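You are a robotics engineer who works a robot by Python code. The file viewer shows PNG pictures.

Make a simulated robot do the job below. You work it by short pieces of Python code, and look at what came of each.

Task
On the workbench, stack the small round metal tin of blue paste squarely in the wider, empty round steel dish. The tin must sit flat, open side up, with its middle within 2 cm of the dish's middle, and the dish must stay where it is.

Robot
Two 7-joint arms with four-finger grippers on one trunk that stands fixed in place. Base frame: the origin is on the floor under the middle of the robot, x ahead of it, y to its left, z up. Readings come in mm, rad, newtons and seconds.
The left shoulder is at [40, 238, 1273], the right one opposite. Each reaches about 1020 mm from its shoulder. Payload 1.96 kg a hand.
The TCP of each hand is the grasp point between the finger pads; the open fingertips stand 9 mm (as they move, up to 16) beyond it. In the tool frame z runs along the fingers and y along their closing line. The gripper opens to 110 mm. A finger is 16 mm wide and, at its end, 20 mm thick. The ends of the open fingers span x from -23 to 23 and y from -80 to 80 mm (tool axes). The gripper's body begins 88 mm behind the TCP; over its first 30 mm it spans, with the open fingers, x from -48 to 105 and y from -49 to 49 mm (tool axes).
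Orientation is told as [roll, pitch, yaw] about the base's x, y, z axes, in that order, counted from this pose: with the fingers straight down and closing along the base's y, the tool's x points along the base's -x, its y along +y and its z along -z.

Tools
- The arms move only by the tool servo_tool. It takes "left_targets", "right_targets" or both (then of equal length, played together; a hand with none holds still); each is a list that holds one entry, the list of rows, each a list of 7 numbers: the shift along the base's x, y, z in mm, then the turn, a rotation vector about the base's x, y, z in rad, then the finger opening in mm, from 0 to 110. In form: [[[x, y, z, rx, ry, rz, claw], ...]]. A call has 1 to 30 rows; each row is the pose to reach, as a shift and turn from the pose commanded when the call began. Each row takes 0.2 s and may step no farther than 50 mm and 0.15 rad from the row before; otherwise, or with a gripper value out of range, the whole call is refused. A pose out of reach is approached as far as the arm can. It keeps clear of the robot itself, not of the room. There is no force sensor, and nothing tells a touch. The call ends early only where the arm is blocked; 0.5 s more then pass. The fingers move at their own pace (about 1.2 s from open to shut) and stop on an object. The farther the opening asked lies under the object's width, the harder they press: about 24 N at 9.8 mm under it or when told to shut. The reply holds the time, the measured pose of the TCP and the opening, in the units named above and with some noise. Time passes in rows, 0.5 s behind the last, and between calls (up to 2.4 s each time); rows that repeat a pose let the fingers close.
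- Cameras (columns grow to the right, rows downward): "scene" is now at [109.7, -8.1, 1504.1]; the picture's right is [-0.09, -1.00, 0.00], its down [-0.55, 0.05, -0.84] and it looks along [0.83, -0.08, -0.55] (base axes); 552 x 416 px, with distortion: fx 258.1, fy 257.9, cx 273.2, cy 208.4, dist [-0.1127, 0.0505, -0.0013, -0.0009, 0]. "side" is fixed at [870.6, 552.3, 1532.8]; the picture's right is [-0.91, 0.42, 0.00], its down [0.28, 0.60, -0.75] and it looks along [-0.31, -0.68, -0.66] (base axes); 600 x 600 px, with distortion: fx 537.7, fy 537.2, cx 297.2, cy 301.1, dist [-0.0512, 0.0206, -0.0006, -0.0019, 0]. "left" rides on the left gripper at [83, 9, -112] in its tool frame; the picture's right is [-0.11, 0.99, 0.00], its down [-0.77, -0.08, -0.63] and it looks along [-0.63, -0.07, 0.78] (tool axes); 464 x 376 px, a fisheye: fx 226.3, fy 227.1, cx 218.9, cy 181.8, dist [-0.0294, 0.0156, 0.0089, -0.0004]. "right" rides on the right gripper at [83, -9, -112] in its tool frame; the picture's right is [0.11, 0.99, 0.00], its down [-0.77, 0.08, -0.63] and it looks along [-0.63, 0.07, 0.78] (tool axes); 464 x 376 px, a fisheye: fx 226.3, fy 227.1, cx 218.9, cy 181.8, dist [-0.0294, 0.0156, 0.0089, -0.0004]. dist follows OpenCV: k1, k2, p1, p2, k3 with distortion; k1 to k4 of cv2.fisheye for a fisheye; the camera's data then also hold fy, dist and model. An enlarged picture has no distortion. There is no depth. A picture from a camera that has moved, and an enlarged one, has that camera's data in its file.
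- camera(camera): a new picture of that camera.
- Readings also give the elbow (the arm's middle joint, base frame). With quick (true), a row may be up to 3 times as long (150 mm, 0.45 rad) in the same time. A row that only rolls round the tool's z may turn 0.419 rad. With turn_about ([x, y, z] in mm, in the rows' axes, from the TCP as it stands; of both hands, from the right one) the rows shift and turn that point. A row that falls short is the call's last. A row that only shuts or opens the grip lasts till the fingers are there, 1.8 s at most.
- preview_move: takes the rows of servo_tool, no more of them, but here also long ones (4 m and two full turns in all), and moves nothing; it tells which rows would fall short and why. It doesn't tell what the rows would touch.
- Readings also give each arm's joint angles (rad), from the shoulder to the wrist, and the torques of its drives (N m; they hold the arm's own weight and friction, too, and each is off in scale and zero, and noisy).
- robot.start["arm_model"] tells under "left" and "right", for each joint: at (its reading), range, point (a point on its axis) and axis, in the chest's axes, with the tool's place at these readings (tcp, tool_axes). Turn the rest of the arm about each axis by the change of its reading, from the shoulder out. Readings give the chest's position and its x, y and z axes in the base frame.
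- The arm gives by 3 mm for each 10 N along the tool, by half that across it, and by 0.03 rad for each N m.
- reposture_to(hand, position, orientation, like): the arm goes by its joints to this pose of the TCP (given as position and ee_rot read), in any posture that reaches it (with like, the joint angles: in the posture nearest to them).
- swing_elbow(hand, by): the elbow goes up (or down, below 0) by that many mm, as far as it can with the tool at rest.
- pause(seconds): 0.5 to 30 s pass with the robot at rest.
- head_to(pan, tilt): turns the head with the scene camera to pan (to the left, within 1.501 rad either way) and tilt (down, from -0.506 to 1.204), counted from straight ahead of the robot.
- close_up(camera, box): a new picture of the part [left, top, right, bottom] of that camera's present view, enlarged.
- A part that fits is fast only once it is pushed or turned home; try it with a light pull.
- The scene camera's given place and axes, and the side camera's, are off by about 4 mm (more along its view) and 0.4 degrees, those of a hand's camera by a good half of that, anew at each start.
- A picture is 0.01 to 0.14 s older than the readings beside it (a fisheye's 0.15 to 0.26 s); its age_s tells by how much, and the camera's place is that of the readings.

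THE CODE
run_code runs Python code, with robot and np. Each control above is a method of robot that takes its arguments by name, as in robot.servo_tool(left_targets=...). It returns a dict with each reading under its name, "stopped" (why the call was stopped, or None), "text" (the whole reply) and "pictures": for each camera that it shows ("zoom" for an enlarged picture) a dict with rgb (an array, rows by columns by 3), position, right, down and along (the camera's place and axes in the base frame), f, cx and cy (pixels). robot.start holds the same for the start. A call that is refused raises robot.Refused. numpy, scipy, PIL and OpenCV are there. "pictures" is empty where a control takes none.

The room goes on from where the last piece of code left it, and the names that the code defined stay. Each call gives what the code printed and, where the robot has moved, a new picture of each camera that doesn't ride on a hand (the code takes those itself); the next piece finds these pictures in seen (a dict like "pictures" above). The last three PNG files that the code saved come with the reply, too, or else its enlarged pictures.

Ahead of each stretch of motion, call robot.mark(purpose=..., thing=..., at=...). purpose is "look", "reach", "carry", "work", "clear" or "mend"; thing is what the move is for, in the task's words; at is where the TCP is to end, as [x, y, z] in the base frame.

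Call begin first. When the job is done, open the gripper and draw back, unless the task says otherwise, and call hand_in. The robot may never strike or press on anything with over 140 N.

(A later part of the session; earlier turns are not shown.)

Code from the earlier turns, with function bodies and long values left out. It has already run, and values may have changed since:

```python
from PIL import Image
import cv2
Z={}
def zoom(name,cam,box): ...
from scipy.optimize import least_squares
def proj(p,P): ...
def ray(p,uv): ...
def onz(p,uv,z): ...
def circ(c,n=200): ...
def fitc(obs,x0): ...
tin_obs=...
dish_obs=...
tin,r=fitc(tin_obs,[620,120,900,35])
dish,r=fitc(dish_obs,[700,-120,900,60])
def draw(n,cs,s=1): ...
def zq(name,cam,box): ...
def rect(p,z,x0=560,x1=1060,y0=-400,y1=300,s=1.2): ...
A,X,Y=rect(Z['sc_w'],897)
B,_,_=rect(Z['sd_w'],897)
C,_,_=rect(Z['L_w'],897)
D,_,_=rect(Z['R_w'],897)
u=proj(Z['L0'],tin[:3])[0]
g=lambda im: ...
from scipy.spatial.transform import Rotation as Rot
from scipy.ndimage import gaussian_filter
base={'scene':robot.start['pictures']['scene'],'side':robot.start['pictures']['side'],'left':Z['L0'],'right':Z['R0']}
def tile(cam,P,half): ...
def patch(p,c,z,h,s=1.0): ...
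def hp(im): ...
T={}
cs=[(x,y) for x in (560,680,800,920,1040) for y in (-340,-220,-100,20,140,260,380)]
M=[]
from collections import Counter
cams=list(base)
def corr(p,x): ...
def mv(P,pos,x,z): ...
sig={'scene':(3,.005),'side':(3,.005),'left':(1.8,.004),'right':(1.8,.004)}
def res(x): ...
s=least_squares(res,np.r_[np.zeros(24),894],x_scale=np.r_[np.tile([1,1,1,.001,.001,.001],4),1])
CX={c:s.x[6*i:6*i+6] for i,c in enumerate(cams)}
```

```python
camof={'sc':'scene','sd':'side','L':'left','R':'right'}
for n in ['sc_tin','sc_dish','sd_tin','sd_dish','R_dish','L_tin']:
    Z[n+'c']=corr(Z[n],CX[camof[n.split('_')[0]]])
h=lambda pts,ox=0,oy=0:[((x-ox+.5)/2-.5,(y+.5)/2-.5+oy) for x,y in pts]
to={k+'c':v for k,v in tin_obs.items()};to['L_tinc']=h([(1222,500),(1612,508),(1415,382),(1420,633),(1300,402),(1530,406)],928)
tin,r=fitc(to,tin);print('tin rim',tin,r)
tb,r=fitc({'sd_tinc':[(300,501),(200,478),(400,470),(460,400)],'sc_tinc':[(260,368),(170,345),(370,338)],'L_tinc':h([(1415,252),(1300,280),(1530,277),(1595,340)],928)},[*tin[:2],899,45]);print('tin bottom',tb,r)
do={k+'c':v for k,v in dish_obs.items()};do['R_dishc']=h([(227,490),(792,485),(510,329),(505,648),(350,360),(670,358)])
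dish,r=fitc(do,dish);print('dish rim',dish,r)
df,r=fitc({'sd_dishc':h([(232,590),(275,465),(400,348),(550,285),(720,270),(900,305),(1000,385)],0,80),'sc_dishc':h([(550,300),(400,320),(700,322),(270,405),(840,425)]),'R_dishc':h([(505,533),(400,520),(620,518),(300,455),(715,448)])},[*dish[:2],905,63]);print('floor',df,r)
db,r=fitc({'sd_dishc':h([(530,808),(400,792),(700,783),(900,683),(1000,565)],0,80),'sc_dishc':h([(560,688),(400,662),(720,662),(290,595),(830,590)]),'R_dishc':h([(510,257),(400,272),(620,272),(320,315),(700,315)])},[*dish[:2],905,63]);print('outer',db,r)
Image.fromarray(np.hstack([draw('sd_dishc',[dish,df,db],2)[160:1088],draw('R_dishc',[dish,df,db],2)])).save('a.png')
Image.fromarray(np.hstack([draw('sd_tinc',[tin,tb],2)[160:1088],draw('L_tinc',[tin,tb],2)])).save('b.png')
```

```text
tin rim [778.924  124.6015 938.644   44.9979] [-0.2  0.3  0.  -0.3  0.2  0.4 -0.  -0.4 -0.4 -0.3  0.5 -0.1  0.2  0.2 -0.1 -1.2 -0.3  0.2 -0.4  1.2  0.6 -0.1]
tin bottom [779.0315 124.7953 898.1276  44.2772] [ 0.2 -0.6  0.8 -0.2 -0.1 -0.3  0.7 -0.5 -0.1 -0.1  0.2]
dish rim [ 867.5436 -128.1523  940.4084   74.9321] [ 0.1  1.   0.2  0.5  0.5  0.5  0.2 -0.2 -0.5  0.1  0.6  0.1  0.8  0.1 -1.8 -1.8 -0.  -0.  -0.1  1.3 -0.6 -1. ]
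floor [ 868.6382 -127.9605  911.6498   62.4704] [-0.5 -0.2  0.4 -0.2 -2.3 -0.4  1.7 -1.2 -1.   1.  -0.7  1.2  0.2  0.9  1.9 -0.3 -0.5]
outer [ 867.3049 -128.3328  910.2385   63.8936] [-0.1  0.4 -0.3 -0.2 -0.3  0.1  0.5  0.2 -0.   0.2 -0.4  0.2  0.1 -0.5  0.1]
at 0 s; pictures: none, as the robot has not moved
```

View /workdir/runs/start0/a.png

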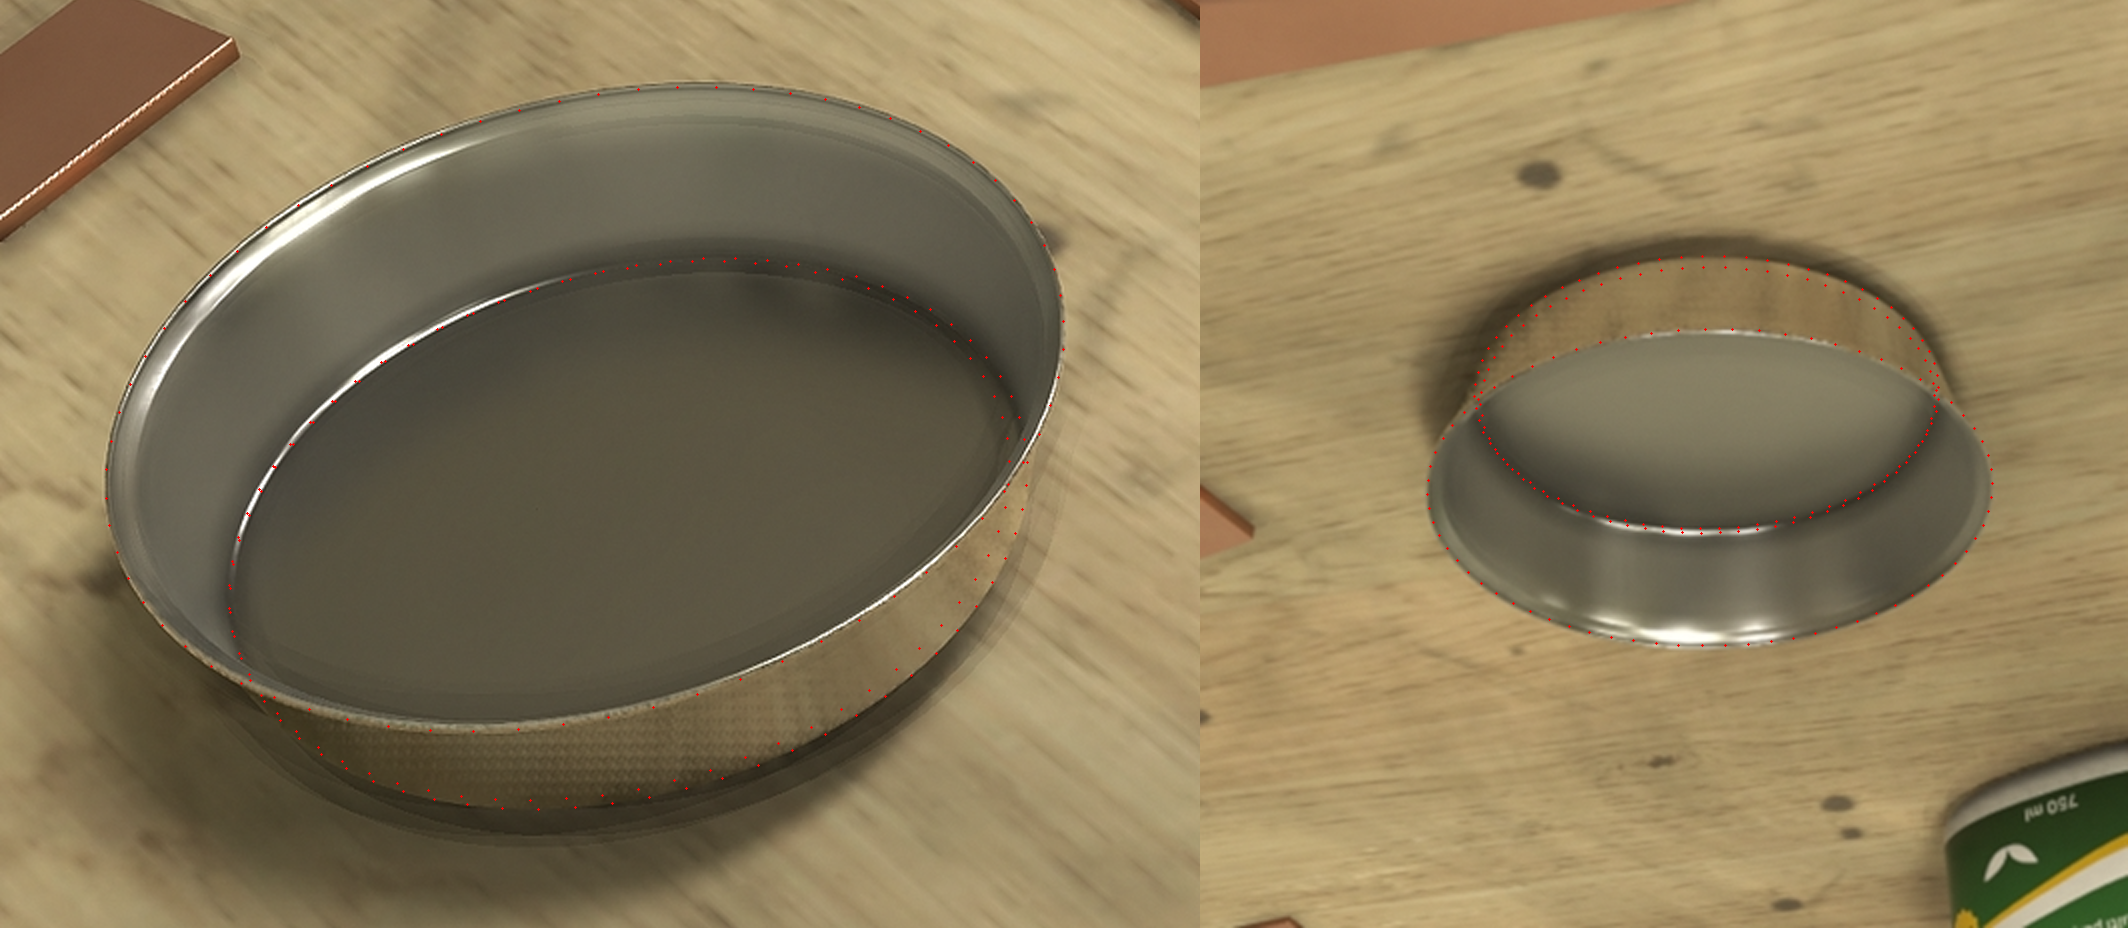

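View /workdir/runs/start0/b.png

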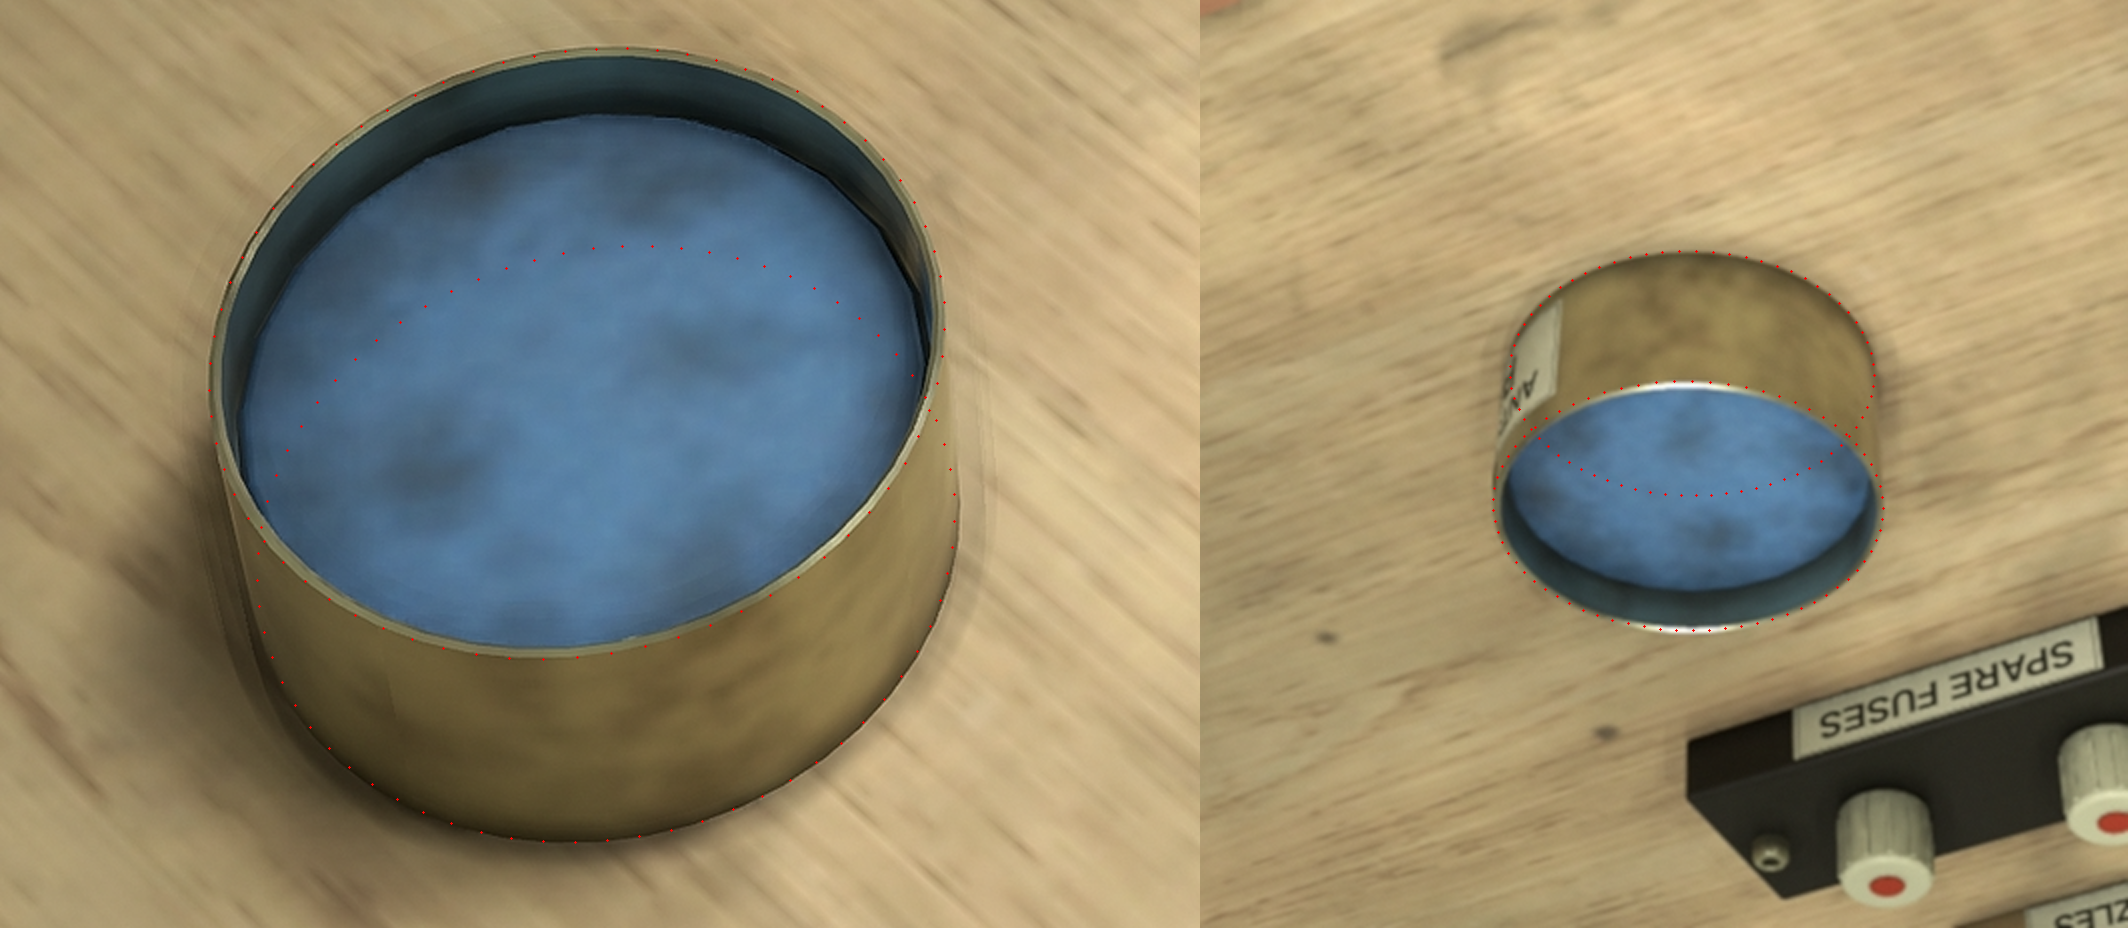

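```python
R0=np.diag([-1.,1,-1])
def ori(yaw,tilt): return Rot.from_euler('z',yaw,degrees=True)*Rot.from_euler('y',-tilt,degrees=True)
p0=np.array(robot.start['right_position']);print(p0)
for tilt in (12,15,18,21):
    rows=[]
    for P,yaw in (([779,125,1000],24),([779,125,938],24),([779,125,1000],24),([868,-128,1000],8),([868,-128,948],8)):
        rows.append([*(np.array(P)-p0),*ori(yaw,tilt).as_rotvec(),110])
    r=robot.preview_move(right_targets=[[list(map(float,x)) for x in rows]]);print(tilt,r['text'])
zq('sd_tipL','side',[525,235,590,285]);zq('sc_tipL','scene',[85,265,125,305]);zq('sd_tipL2','side',[450,180,500,220]);zq('sc_tipL2','scene',[170,260,210,295])
Image.fromarray(np.vstack([np.hstack([Z['sd_tipL']['rgb'],Z['sd_tipL2']['rgb']]),np.pad(np.hstack([Z['sc_tipL']['rgb'],Z['sc_tipL2']['rgb']]),((0,0),(0,96),(0,0)))])).save('tips.png')
```

```text
[ 402.1 -193.3 1173.7]
12 right hand would fall short: row 1, 2, 3, 4, 5 (row 1: joint 7 at its end (1 is at the shoulder); short by 34.0 mm and 0.035 rad; no clear posture reaches the last pose from here; it does with the tool turned by [0.07, -0.524, 0.0] rad about the base axes)
15 right hand would fall short: row 1, 2, 3, 4, 5 (row 1: joint 7 at its end (1 is at the shoulder); short by 16.0 mm and 0.017 rad; another posture of the arm reaches the last pose)
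18 right hand would fall short: row 4, 5 (row 4: joint 7 at its end (1 is at the shoulder); short by 75.0 mm and 0.087 rad; another posture of the arm reaches the last pose)
21 every row is in reach
at 0 s; pictures: scene, side, tips.png
```

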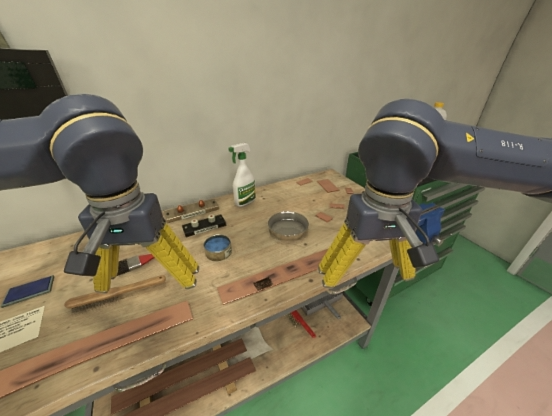

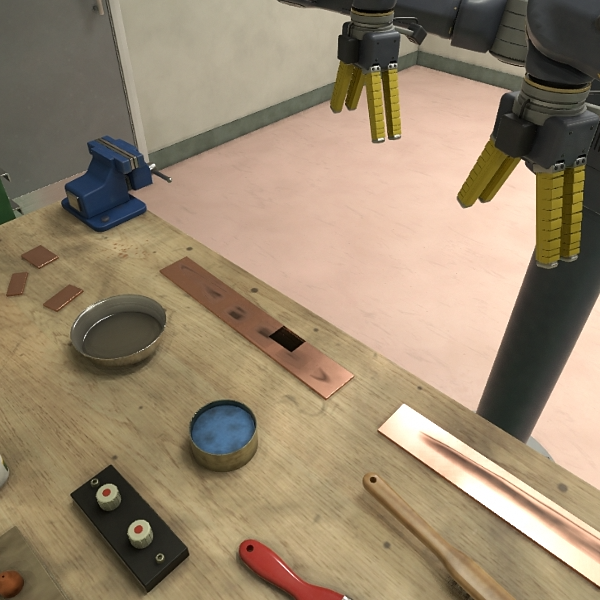

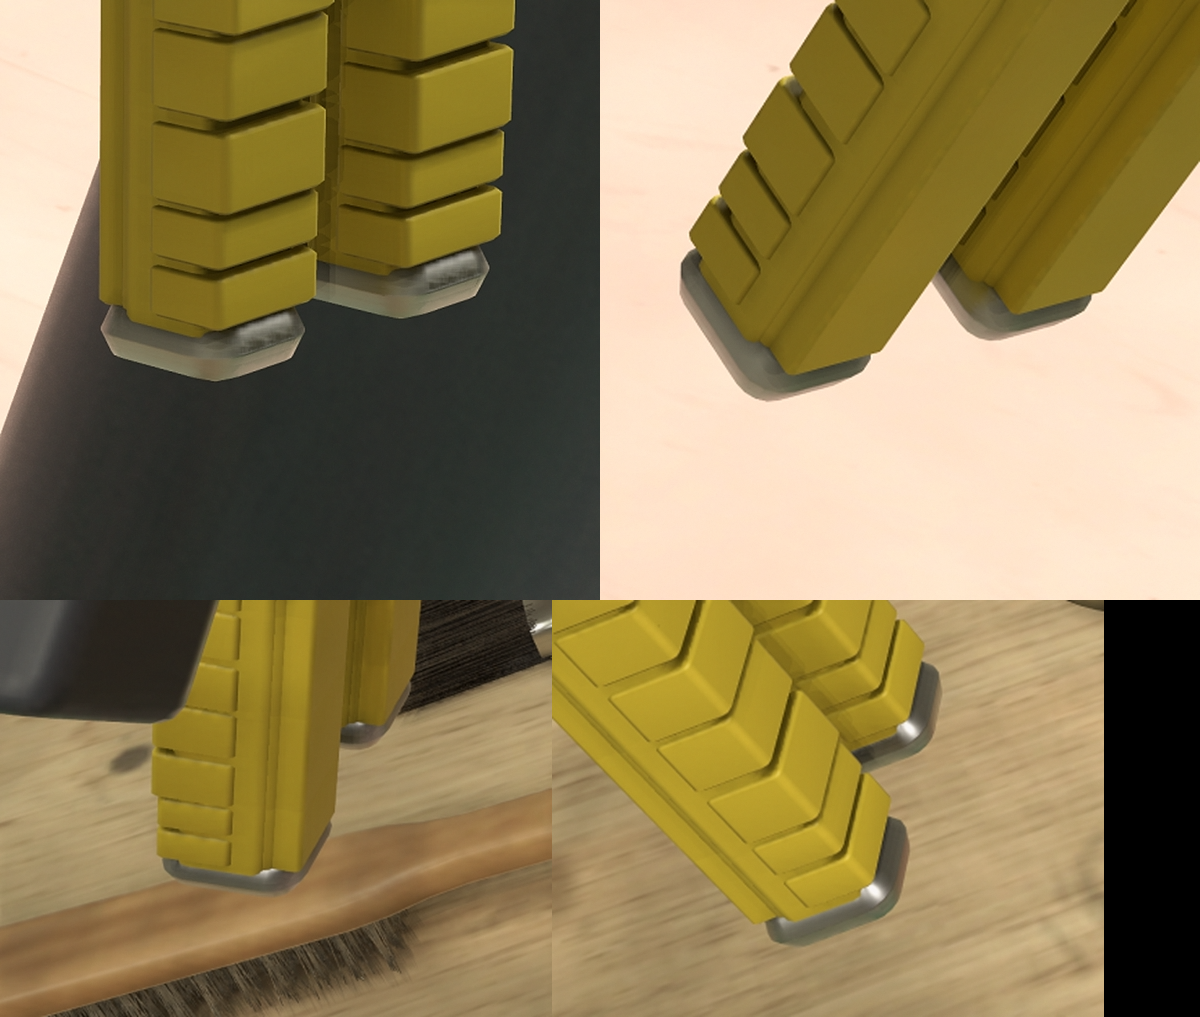

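```python
pl=np.array(robot.start['left_position'])
def onx(n,cam,uv,dx):
    p=corr(Z[n],CX[cam]);d=ray(p,uv);t=(pl[0]+dx-p['position'][0])/d[:,0];return np.round(p['position']+t[:,None]*d-pl,1)
print('y- pad low front',onx('sd_tipL2','side',[(186,374),(455,0),(160,400),(81,290),(90,235)],23))
print('y- pad low',onx('sd_tipL2','side',[(284,351)],7),onx('sd_tipL2','side',[(411,313)],-7),onx('sd_tipL2','side',[(507,291)],-23))
print('y+ front',onx('sd_tipL','side',[(100,303),(100,0),(220,331),(228,123),(110,355),(215,381)],23))
print('sc y+',onx('sc_tipL','scene',[(301,272),(307,0),(163,258),(152,160),(290,293),(170,275)],-23))
print('sc y-',onx('sc_tipL2','scene',[(208,322),(0,120),(308,288),(225,345),(325,315)],-23))
print('base',onx('sd_L','side',[(384,264),(383,538),(420,266)],23),onx('sd_L','side',[(294,213),(165,368)],23))
for tilt,y1,y2 in ((19,24,8),(20,24,8),(20,26,8),(19,30,15),(18,35,20),(19,35,20),(20,20,20),(21,20,20),(20,15,15),(21,15,15),(19,15,0),(18,15,0)):
    rows=[]
    for P,yaw in (([779,125,990],y1),([779,125,938],y1),([779,125,985],y1),([868,-128,995],y2),([868,-128,948],y2)):
        rows.append([*(np.array(P)-p0),*ori(yaw,tilt).as_rotvec(),110])
    r=robot.preview_move(right_targets=[[list(map(float,x)) for x in rows]]);print(tilt,y1,y2,r['text'])
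```

```text
y- pad low front [[ 23.  -59.2  -2.9]
 [ 23.  -35.7  51.9]
 [ 23.  -62.   -7.7]
 [ 23.  -77.2  -2.4]
 [ 23.  -77.7   4.1]]
y- pad low [[  7.  -62.1  -5.7]] [[ -7.  -59.3  -3. ]] [[-23.  -61.9  -5.6]]
y+ front [[23.  63.7 -3.3]
 [23.  49.4 32. ]
 [23.  80.4  3.9]
 [23.  71.5 28.2]
 [23.  67.6 -8.6]
 [23.  82.3 -2.3]]
sc y+ [[-23.   60.4  -4.9]
 [-23.   38.4  54. ]
 [-23.   79.3   0.8]
 [-23.   72.3  22.9]
 [-23.   63.9  -9.7]
 [-23.   79.8  -3.3]]
sc y- [[-23.  -63.3  -4. ]
 [-23.  -45.   37.7]
 [-23.  -77.9   1.4]
 [-23.  -64.7  -9. ]
 [-23.  -79.2  -4.4]]
base [[23.  28.9 85.6]
 [23.  64.5 -2.8]
 [23.  42.5 91.4]] [[ 23.  -14.   84.8]
 [ 23.  -56.5  -0.4]]
19 24 8 right hand would fall short: row 4, 5 (row 4: joint 7 at its end (1 is at the shoulder); short by 38.0 mm and 0.035 rad; another posture of the arm reaches the last pose)
20 24 8 right hand would fall short: row 4, 5 (row 4: joint 7 at its end (1 is at the shoulder); short by 10.0 mm and 0.0 rad; another posture of the arm reaches the last pose)
20 26 8 right hand would fall short: row 4, 5 (row 4: joint 7 at its end (1 is at the shoulder); short by 14.0 mm and 0.017 rad; another posture of the arm reaches the last pose)
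19 30 15 right hand would fall short: row 1, 2, 3, 4, 5 (row 1: joint 7 at its end (1 is at the shoulder); short by 11.0 mm and 0.017 rad; another posture of the arm reaches the last pose)
18 35 20 right hand would fall short: row 1, 2, 3, 4, 5 (row 1: joint 7 at its end (1 is at the shoulder); short by 42.0 mm and 0.052 rad; another posture of the arm reaches the last pose)
19 35 20 right hand would fall short: row 1, 2, 3, 4, 5 (row 1: joint 7 at its end (1 is at the shoulder); short by 35.0 mm and 0.052 rad; another posture of the arm reaches the last pose)
20 20 20 right hand would fall short: row 4, 5 (row 4: joint 7 at its end (1 is at the shoulder); short by 121.0 mm and 0.0 rad; another posture of the arm reaches the last pose)
21 20 20 right hand would fall short: row 4, 5 (row 4: joint 7 at its end (1 is at the shoulder); short by 105.0 mm and 0.0 rad; another posture of the arm reaches the last pose)
20 15 15 right hand would fall short: row 4, 5 (row 4: joint 7 at its end (1 is at the shoulder); short by 67.0 mm and 0.0 rad; another posture of the arm reaches the last pose)
21 15 15 right hand would fall short: row 4, 5 (row 4: joint 7 at its end (1 is at the shoulder); short by 52.0 mm and 0.0 rad; another posture of the arm reaches the last pose)
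19 15 0 every row is in reach
18 15 0 every row is in reach
at 0 s; pictures: scene, side
```

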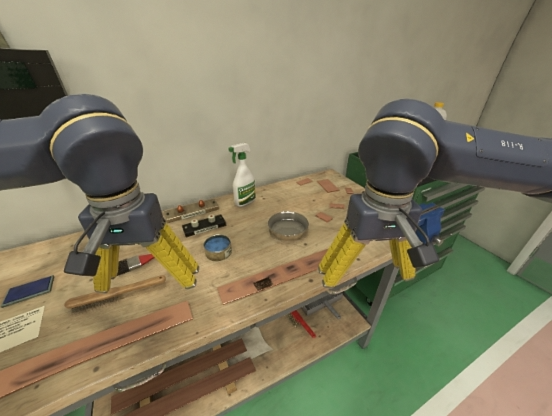

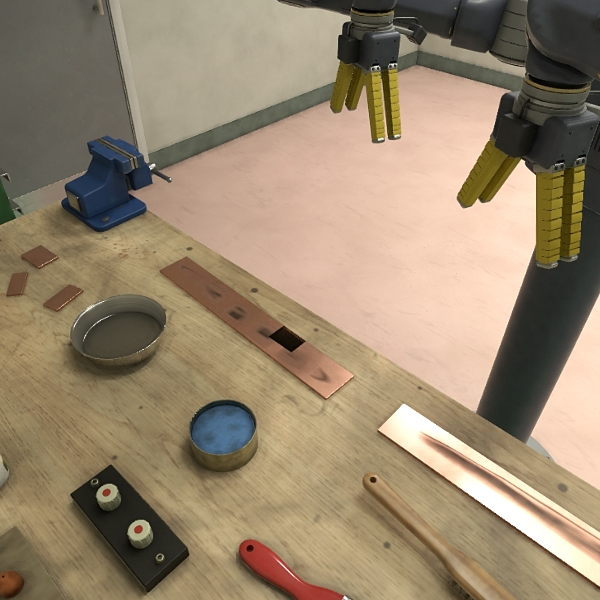

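```python
cmd={'P':np.array([402.3,-193.2,1173.7]),'R':Rot.identity(),'g':110.}
def ease(n):
    t=np.arange(1,n+1)/n
    return 0.5-0.5*np.cos(np.pi*t)
def bez(pts,s):
    pts=[np.array(p,float) for p in pts];u=np.linspace(0,1,400)[:,None];Q=[np.tile(p,(400,1)) for p in pts]
    while len(Q)>1:Q=[(1-u)*a+u*b for a,b in zip(Q[:-1],Q[1:])]
    Q=Q[0];L=np.r_[0,np.cumsum(np.linalg.norm(np.diff(Q,axis=0),axis=1))]
    return np.c_[[np.interp(s*L[-1],L,Q[:,i]) for i in range(3)]].T
def mkrows(Ps,Rs,gs): return [[*map(float,P-cmd['P']),*map(float,(R*cmd['R'].inv()).as_rotvec()),float(g)] for P,R,g in zip(Ps,Rs,gs)]
def go(Ps,Rs,gs):
    r=robot.servo_tool(right_targets=[mkrows(Ps,Rs,gs)])
    cmd.update(P=np.array(Ps[-1]),R=Rs[-1],g=gs[-1])
    print(r['stopped'],{k:r[k] for k in r if k.startswith('right') or k=='time'},'cmd',cmd['P'],cmd['R'].as_euler('xyz'))
    return r
def slerp(Ra,Rb,s): return [Rot.from_rotvec((Rb*Ra.inv()).as_rotvec()*x)*Ra for x in s]
Rg=ori(15,18);Rp=ori(0,18)
TA=lambda R:R.as_matrix()@R0
Pg=tin[:3]-TA(Rg)@np.array([-3.4,0,0.1]);pre=Pg-60*TA(Rg)[:,2]
s=ease(19)
Ps=bez([cmd['P'],pre-110*TA(Rg)[:,2],pre],s);Rs=slerp(cmd['R'],Rg,np.minimum(1,s*1.1))
print(Pg,pre,np.linalg.norm(np.diff(Ps,axis=0),axis=1).max())
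Pd=np.array([866,-128,948.])
pv=robot.preview_move(right_targets=[mkrows([*Ps,Pg,Pg+[0,0,60],Pd+[0,0,45],Pd],Rs+[Rg,Rg,Rp,Rp],[110]*23)]);print(pv['text'])
if 'every row' in pv['text']:
    robot.mark(purpose='reach',thing='small round metal tin of blue paste',at=[float(x) for x in Pg])
    r=go(Ps,Rs,[110]*19)
    Z['R1']=robot.camera(camera='right')['pictures']['right']
    u=proj(Z['R1'],tin[:3]-[0,0,15])[0];print(u)
    zq('R1_tin','right',[int(u[0]-80),int(u[1]-80),int(u[0]+80),int(u[1]+80)])
    Image.fromarray(np.hstack([draw('R1',[tin,tb,dish],2),draw('R1_tin',[tin,tb],2)[88:840]])).save('r1.png')
```

```text
[775.7708 123.7566 937.6885] [757.8615 118.9578 994.7519] 42.96339139509821
every row is in reach
None {'time': 4.2, 'right_position': [758.0, 119.1, 995.6], 'right_ee_rot': [0.0, -0.312, 0.26], 'right_opening': 110.0, 'right_joint angles': [1.482, -0.08, -1.587, 0.915, -2.297, 1.524, -2.812], 'right_joint torques': [31.46, -1.5, 8.11, 1.29, -0.27, -0.51, -0.02], 'right_elbow': [475.7, -171.8, 1235.8], "right joints allow a turn about the tool's z of": [5.934, -0.175]} cmd [757.8615 118.9578 994.7519] [ 0.     -0.3142  0.2618]
[219.0936 121.7035]
at 4 s; pictures: scene, side, r1.png
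```

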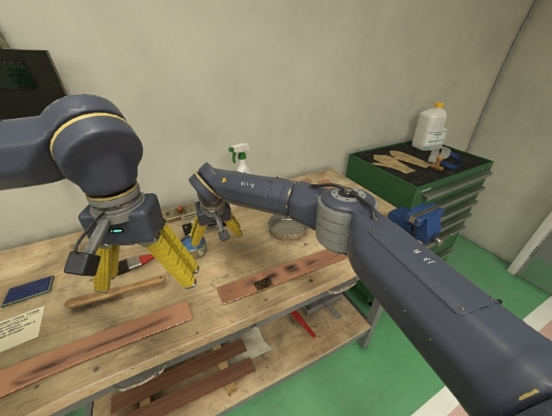

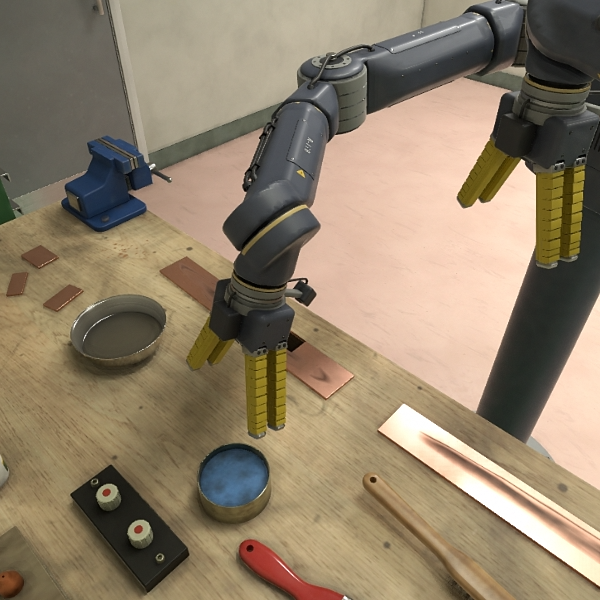

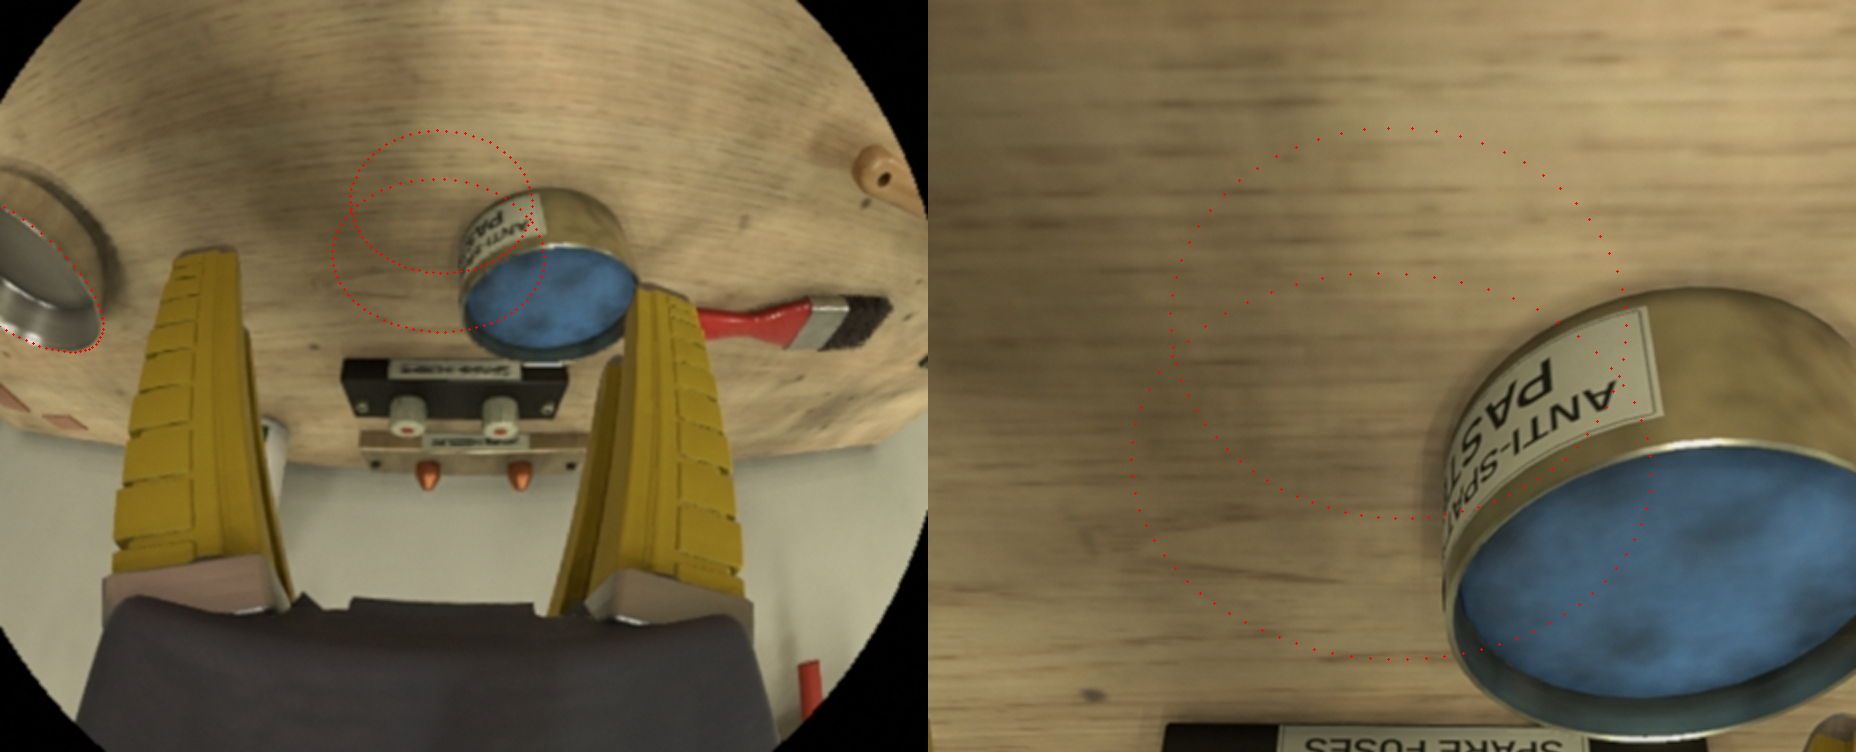

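```python
zq('sd_tin2','side',[180,428,290,538]);zq('R1_tin','right',[215,75,335,195]);zq('sd_dish2','side',[60,270,180,390]);zq('sc_tin2','scene',[170,225,222,264])
Z['sd_dish2c']=corr(Z['sd_dish2'],CX['side'])
Image.fromarray(np.hstack([Z['sd_tin2']['rgb'],draw('sd_dish2c',[dish])])).save('a1.png')
Image.fromarray(cv2.resize(Z['R1_tin']['rgb'],None,fx=2,fy=2,interpolation=cv2.INTER_CUBIC)).save('b1.png')
Image.fromarray(Z['sc_tin2']['rgb']).save('c1.png')
```

```text
at 4 s; pictures: a1.png, b1.png, c1.png
```

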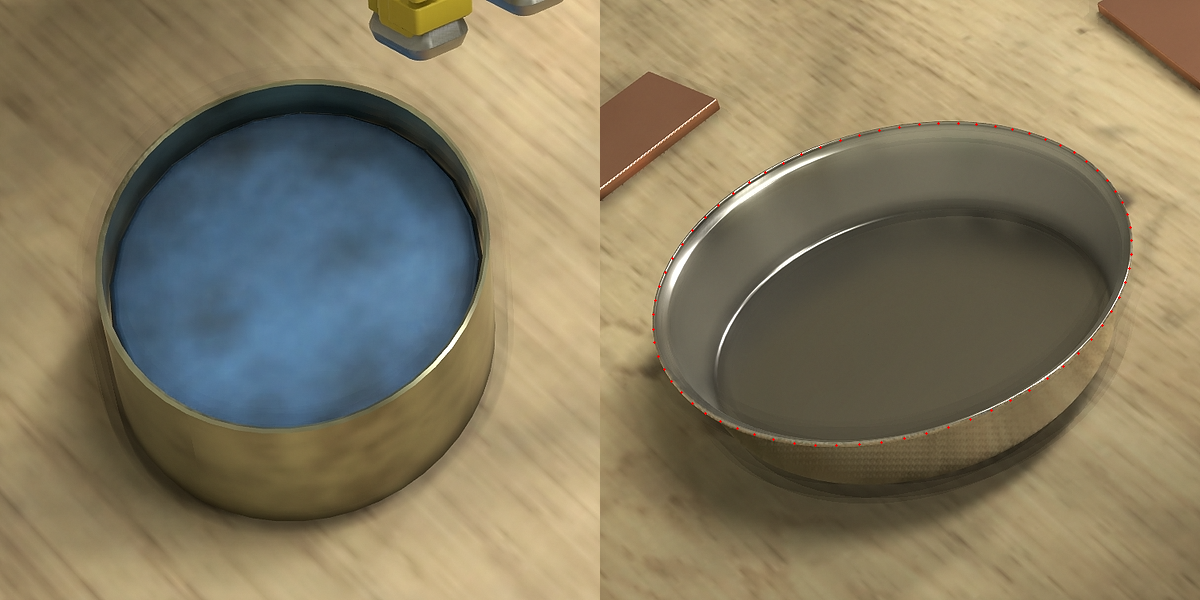

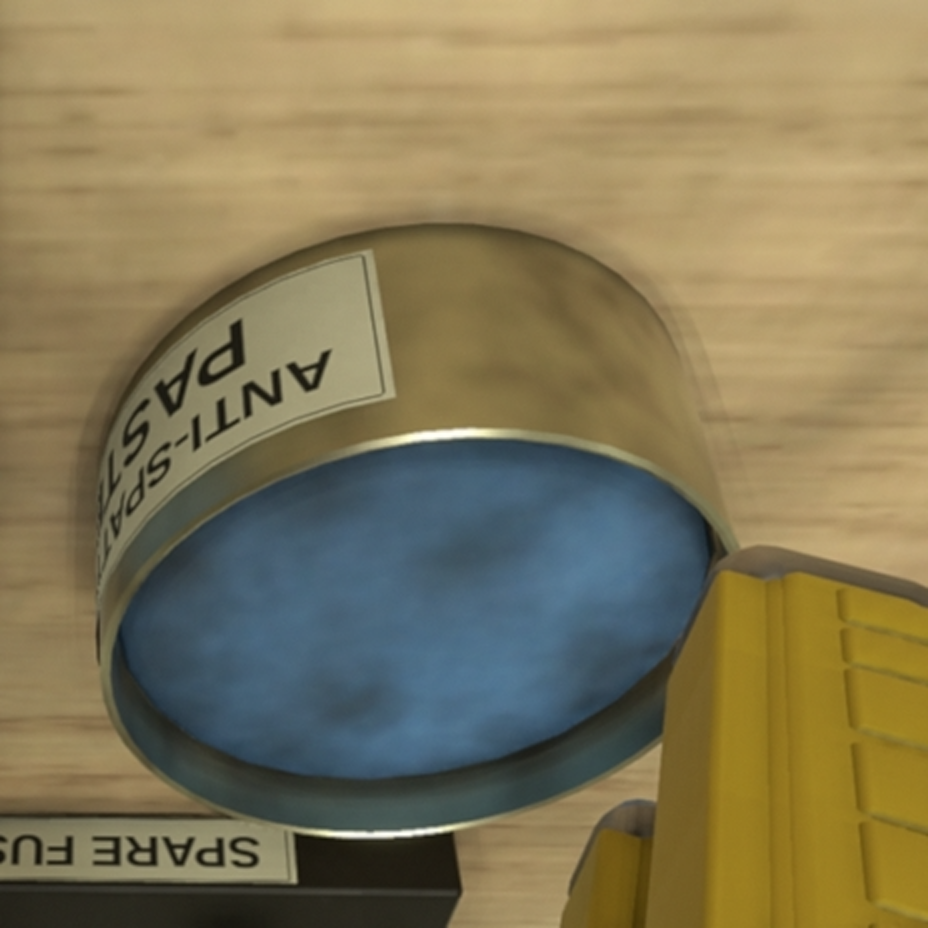

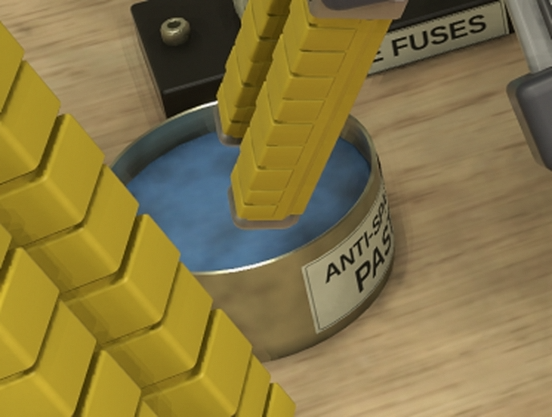

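```python
def hc(p,R=None):
    R=R or cmd['R'];x=CX['right'];return corr(p,np.r_[R.apply(x[:3]),R.apply(x[3:])])
Z['sd_tin2c']=corr(Z['sd_tin2'],CX['side']);Z['R1_tinc']=hc(Z['R1_tin']);Z['sc_tin2c']=corr(Z['sc_tin2'],CX['scene'])
def snap(n,c,w=4,mask=None):
    # outer edge of the rim by colour gradient along the radius
    p=Z[n];im=cv2.GaussianBlur(p['rgb'].astype(np.float32),(0,0),0.8);out=[]
    for a in np.linspace(0,2*np.pi,60,endpoint=False):
        rr=c[3]+np.linspace(-w,w,41)
        uv=proj(p,np.c_[c[0]+rr*np.cos(a),c[1]+rr*np.sin(a),np.full(41,c[2])]).astype(np.float32)
        v=cv2.remap(im,uv[:,:1],uv[:,1:],cv2.INTER_LINEAR)[:,0].sum(1)
        out.append(uv[v.argmax()])
    return out
o={'sd_tin2c':[(96,272),(305,79),(490,240),(270,431),(150,388),(400,394),(180,124),(420,115)],
   'R1_tinc':h([(101,660),(465,429),(370,838),(250,487),(640,459),(200,799),(560,795)]),
   'sc_tin2c':[(200,274),(300,252),(384,180),(180,111),(365,130)]}
t2,r_=fitc(o,[790,180,939,45]);print(t2,r_)
for n in o:
    s_=least_squares(lambda c:np.hypot(*(onz(Z[n],o[n],c[2])[:,:2]-c[:2]).T)-45.1,t2[:3]);print(n,s_.x,s_.fun.round(1))
Image.fromarray(np.hstack([draw('sd_tin2c',[t2,[*t2[:2],899,44.6]],2)[100:1028],draw('R1_tinc',[t2,[*t2[:2],899,44.6]],2)])).save('a2.png')
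for tilt,y1,y2 in ((18,15,0),(18,20,0),(19,15,0),(19,20,0),(20,15,0),(20,20,0),(21,20,0),(22,20,0),(23,20,0),(24,20,0)):
    R1=ori(y1,tilt);R2=ori(y2,tilt);G=t2[:3]-TA(R1)@np.array([-3.4,0,0.1])
    pv=robot.preview_move(right_targets=[mkrows([G-45*TA(R1)[:,2],G,G+[0,0,60],Pd+[0,0,45],Pd],[R1,R1,R1,R2,R2],[110]*5)])
    print(tilt,y1,y2,np.linalg.norm(G-228*TA(R1)[:,2]-[40.5,-237.7,1273.3]).round(),pv['text'])
```

```text
[790.0676 197.0958 937.0451  44.9027] [ -0.2   0.8   0.6  -0.9  -0.6  -0.4  -0.4   0.1   8.9   5.7  -1.7   8.3   1.6   2.8  -7.7  -0.6  -9.6 -10.8  13.4  -9.2]
sd_tin2c [789.0163 194.3274 932.9625] [ 0.3  0.4  0.4 -0.3  0.1 -0.1 -0.4 -0.4]
R1_tinc [787.7337 187.2325 938.7305] [ 0.2  0.2  1.  -0.2  0.  -0.6 -0.5]
sc_tin2c [784.6945 207.5676 945.1903] [-0.6 -0.3  2.1  0.5 -2. ]
18 15 0 805.0 right hand would fall short: row 2, 3 (row 2: joint 2, 7 at its end (1 is at the shoulder); short by 43.0 mm and 0.0 rad; another posture of the arm reaches the last pose)
18 20 0 803.0 right hand would fall short: row 1, 2, 3, 4 (row 1: joint 7 at its end (1 is at the shoulder); short by 7.0 mm and 0.017 rad; another posture of the arm reaches the last pose)
19 15 0 801.0 right hand would fall short: row 2, 3 (row 2: joint 2, 7 at its end (1 is at the shoulder); short by 33.0 mm and 0.0 rad; another posture of the arm reaches the last pose)
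19 20 0 800.0 right hand would fall short: row 2, 3 (row 2: joint 2, 7 at its end (1 is at the shoulder); short by 35.0 mm and 0.0 rad; another posture of the arm reaches the last pose)
20 15 0 798.0 right hand would fall short: row 2, 3 (row 2: joint 2, 7 at its end (1 is at the shoulder); short by 24.0 mm and 0.0 rad; another posture of the arm reaches the last pose)
20 20 0 796.0 right hand would fall short: row 2, 3 (row 2: joint 2, 7 at its end (1 is at the shoulder); short by 24.0 mm and 0.0 rad; another posture of the arm reaches the last pose)
21 20 0 793.0 right hand would fall short: row 2, 3 (row 2: joint 2, 7 at its end (1 is at the shoulder); short by 13.0 mm and 0.0 rad; another posture of the arm reaches the last pose)
22 20 0 790.0 right hand would fall short: row 2 (row 2: joint 2, 7 at its end (1 is at the shoulder); short by 8.0 mm and 0.0 rad; another posture of the arm reaches the last pose)
23 20 0 786.0 every row is in reach
24 20 0 783.0 every row is in reach
at 4 s; pictures: scene, side
```

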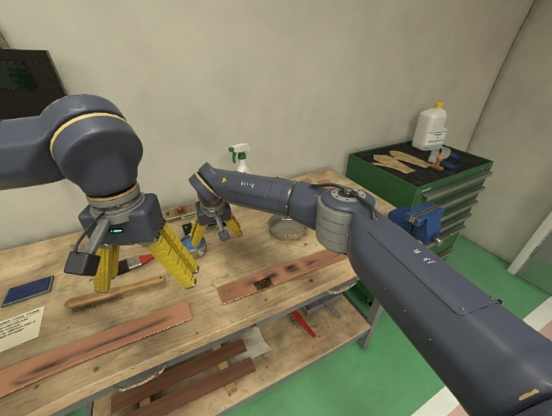

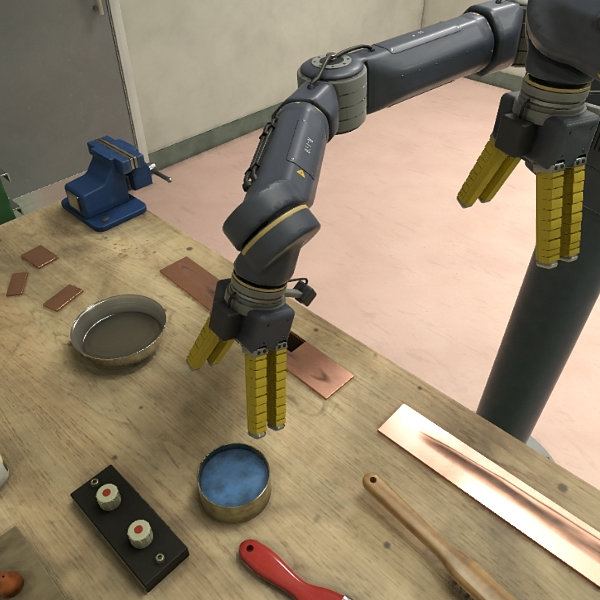

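```python
for n in ['sd_tin2','R1_tin','sc_tin2']: print(n,{a:b for a,b in Z[n].items() if a!='rgb'})
for n in o:
    s_=least_squares(lambda c:np.hypot(*(onz(Z[n],o[n],938.7)[:,:2]-c[:2]).T)-c[2],[*t2[:2],45]);print(n,s_.x,s_.fun.round(1))
zq('sd_tin3','side',[180,428,290,538]);zq('R2_tin','right',[215,75,335,195]);zq('sc_tin3','scene',[170,225,222,264])
for a,b in (('sd_tin2','sd_tin3'),('R1_tin','R2_tin'),('sc_tin2','sc_tin3')): print(a,np.abs(Z[a]['rgb'].astype(int)-Z[b]['rgb']).mean())
print(robot.camera(camera='side')['text'])
Z['sd_tin3c']=corr(Z['sd_tin3'],CX['side']);Z['R2_tinc']=hc(Z['R2_tin']);Z['sc_tin3c']=corr(Z['sc_tin3'],CX['scene'])
cc=[[*t2[:2],938.7,45],[*t2[:2],899,44.6]]
Image.fromarray(np.hstack([draw('sd_tin3c',cc)[60:524],draw('R2_tinc',cc),np.pad(draw('sc_tin3c',cc),((0,47),(0,0),(0,0)))])).save('a3.png')
```

```text
sd_tin2 {'position': array([ 870.6,  552.3, 1532.8]), 'right': array([-0.909 ,  0.4169,  0.    ]), 'down': array([ 0.275 ,  0.5997, -0.7515]), 'along': array([-0.3133, -0.6831, -0.6598]), 'f': 2869.6, 'cx': 634.3, 'cy': -680.0, 'age_s': 0.087}
R1_tin {'position': array([ 650.5,   80.9, 1075.2]), 'right': array([-0.3538,  0.9348, -0.0313]), 'down': array([0.5001, 0.2172, 0.8383]), 'along': array([ 0.7905,  0.2809, -0.5444]), 'f': 721.2, 'cx': 13.5, 'cy': 415.0, 'age_s': 0.182}
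sc_tin2 {'position': array([ 109.7,   -8.1, 1504.1]), 'right': array([-0.0904, -0.9959,  0.    ]), 'down': array([-0.5463,  0.0496, -0.8361]), 'along': array([ 0.8327, -0.0756, -0.5486]), 'f': 2636.1, 'cx': 1077.3, 'cy': -167.9, 'age_s': 0.032}
sd_tin2c [789.7668 197.7656  44.6662] [ 0.3  0.4  0.4 -0.3  0.1 -0.1 -0.4 -0.4]
R1_tinc [787.7652 187.2538  45.1042] [ 0.2  0.2  1.  -0.2  0.  -0.6 -0.5]
sc_tin2c [792.4885 210.0225  45.5645] [-0.5 -0.2  2.2  0.6 -2. ]
sd_tin2 0.8344462962962963
R1_tin 2.6121169614546176
sc_tin2 0.801985947473905
taken
at 4 s; pictures: a3.png
```

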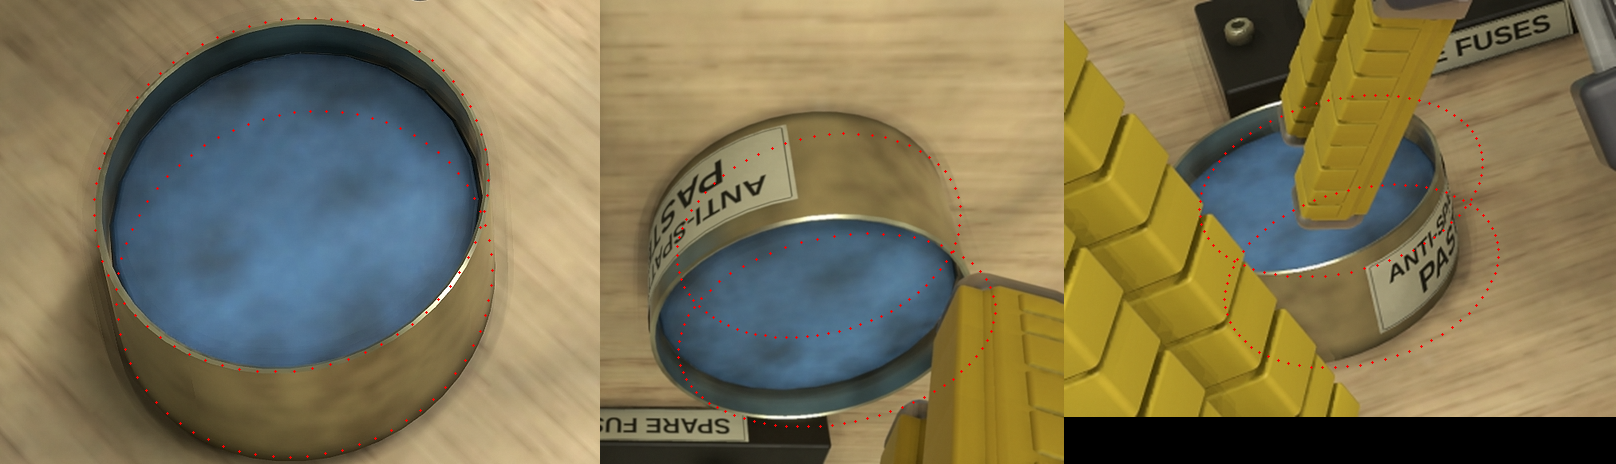

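```python
r=robot.pause(seconds=1.0);print(r['text'])
Z['R3']=robot.camera(camera='right')['pictures']['right']
Image.fromarray(draw('R3',[t2,dish],2)).save('r3.png')
```

```text
time: 5.4
left_position: [411.2, 174.4, 1186.2]
left_ee_rot: [-0.003, 0.001, 0.003]
left_opening: 110.1
left_joint angles: [1.841, 0.747, -1.456, 2.269, -1.913, 2.051, -2.278]
left_joint torques: [25.49, -2.56, 11.27, -5.4, -0.23, -0.08, -0.13]
left_elbow: [373.5, 515.1, 1370.2]
right_position: [757.9, 119.0, 995.7]
right_ee_rot: [0.0, -0.314, 0.26]
right_opening: 110.0
right_joint angles: [1.482, -0.08, -1.587, 0.916, -2.299, 1.524, -2.81]
right_joint torques: [30.93, -0.66, 7.72, 0.92, -0.22, -0.5, 0.03]
right_elbow: [475.7, -171.8, 1235.8]
chest position: [0.5, 0.6, 1273.3]
chest axes: [[1.0, 0.0, 0.0], [0.0, 1.0, 0.0], [0.0, 0.0, 1.0]]
head pan, tilt: [-0.091, 0.581]
at 5 s; pictures: scene, side, r3.png
```

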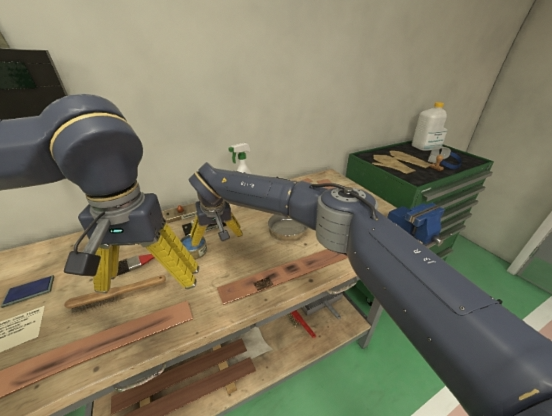

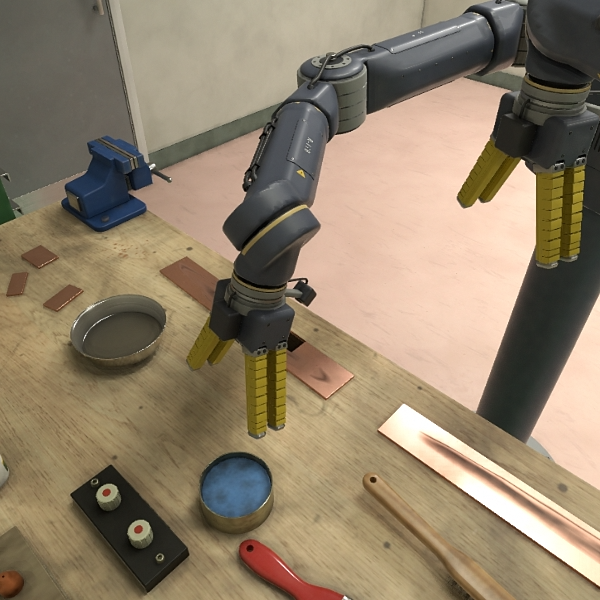

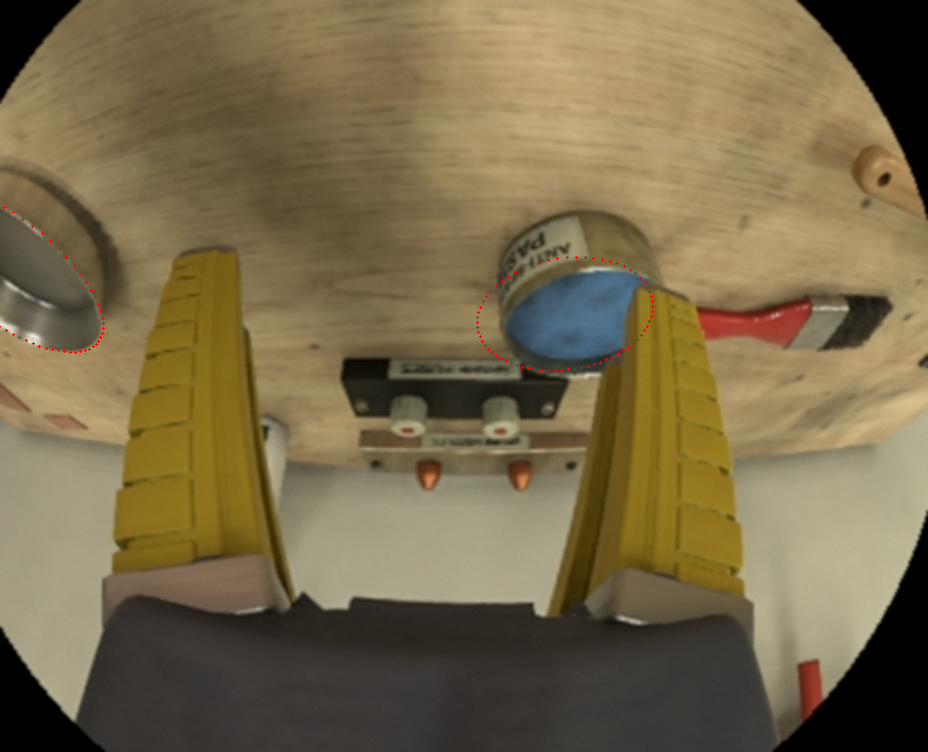

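```python
zq('sd_tin4','side',[182,438,292,548]);zq('R4_tin','right',[235,90,345,200]);zq('sc_tin4','scene',[168,225,220,264])
Z['sd_tin4c']=corr(Z['sd_tin4'],CX['side']);Z['R4_tinc']=hc(Z['R4_tin']);Z['sc_tin4c']=corr(Z['sc_tin4'],CX['scene'])
cc=[[792,211,938.7,45],[792,211,899,44.6]]
Image.fromarray(draw('sd_tin4c',cc)).save('a4.png');Image.fromarray(draw('R4_tinc',cc,2)).save('b4.png');Image.fromarray(draw('sc_tin4c',cc)).save('c4.png')
print([Z[n]['age_s'] for n in ('sd_tin4','R4_tin','sc_tin4')])
```

```text
[0.091, 0.187, 0.036]
at 5 s; pictures: a4.png, b4.png, c4.png
```

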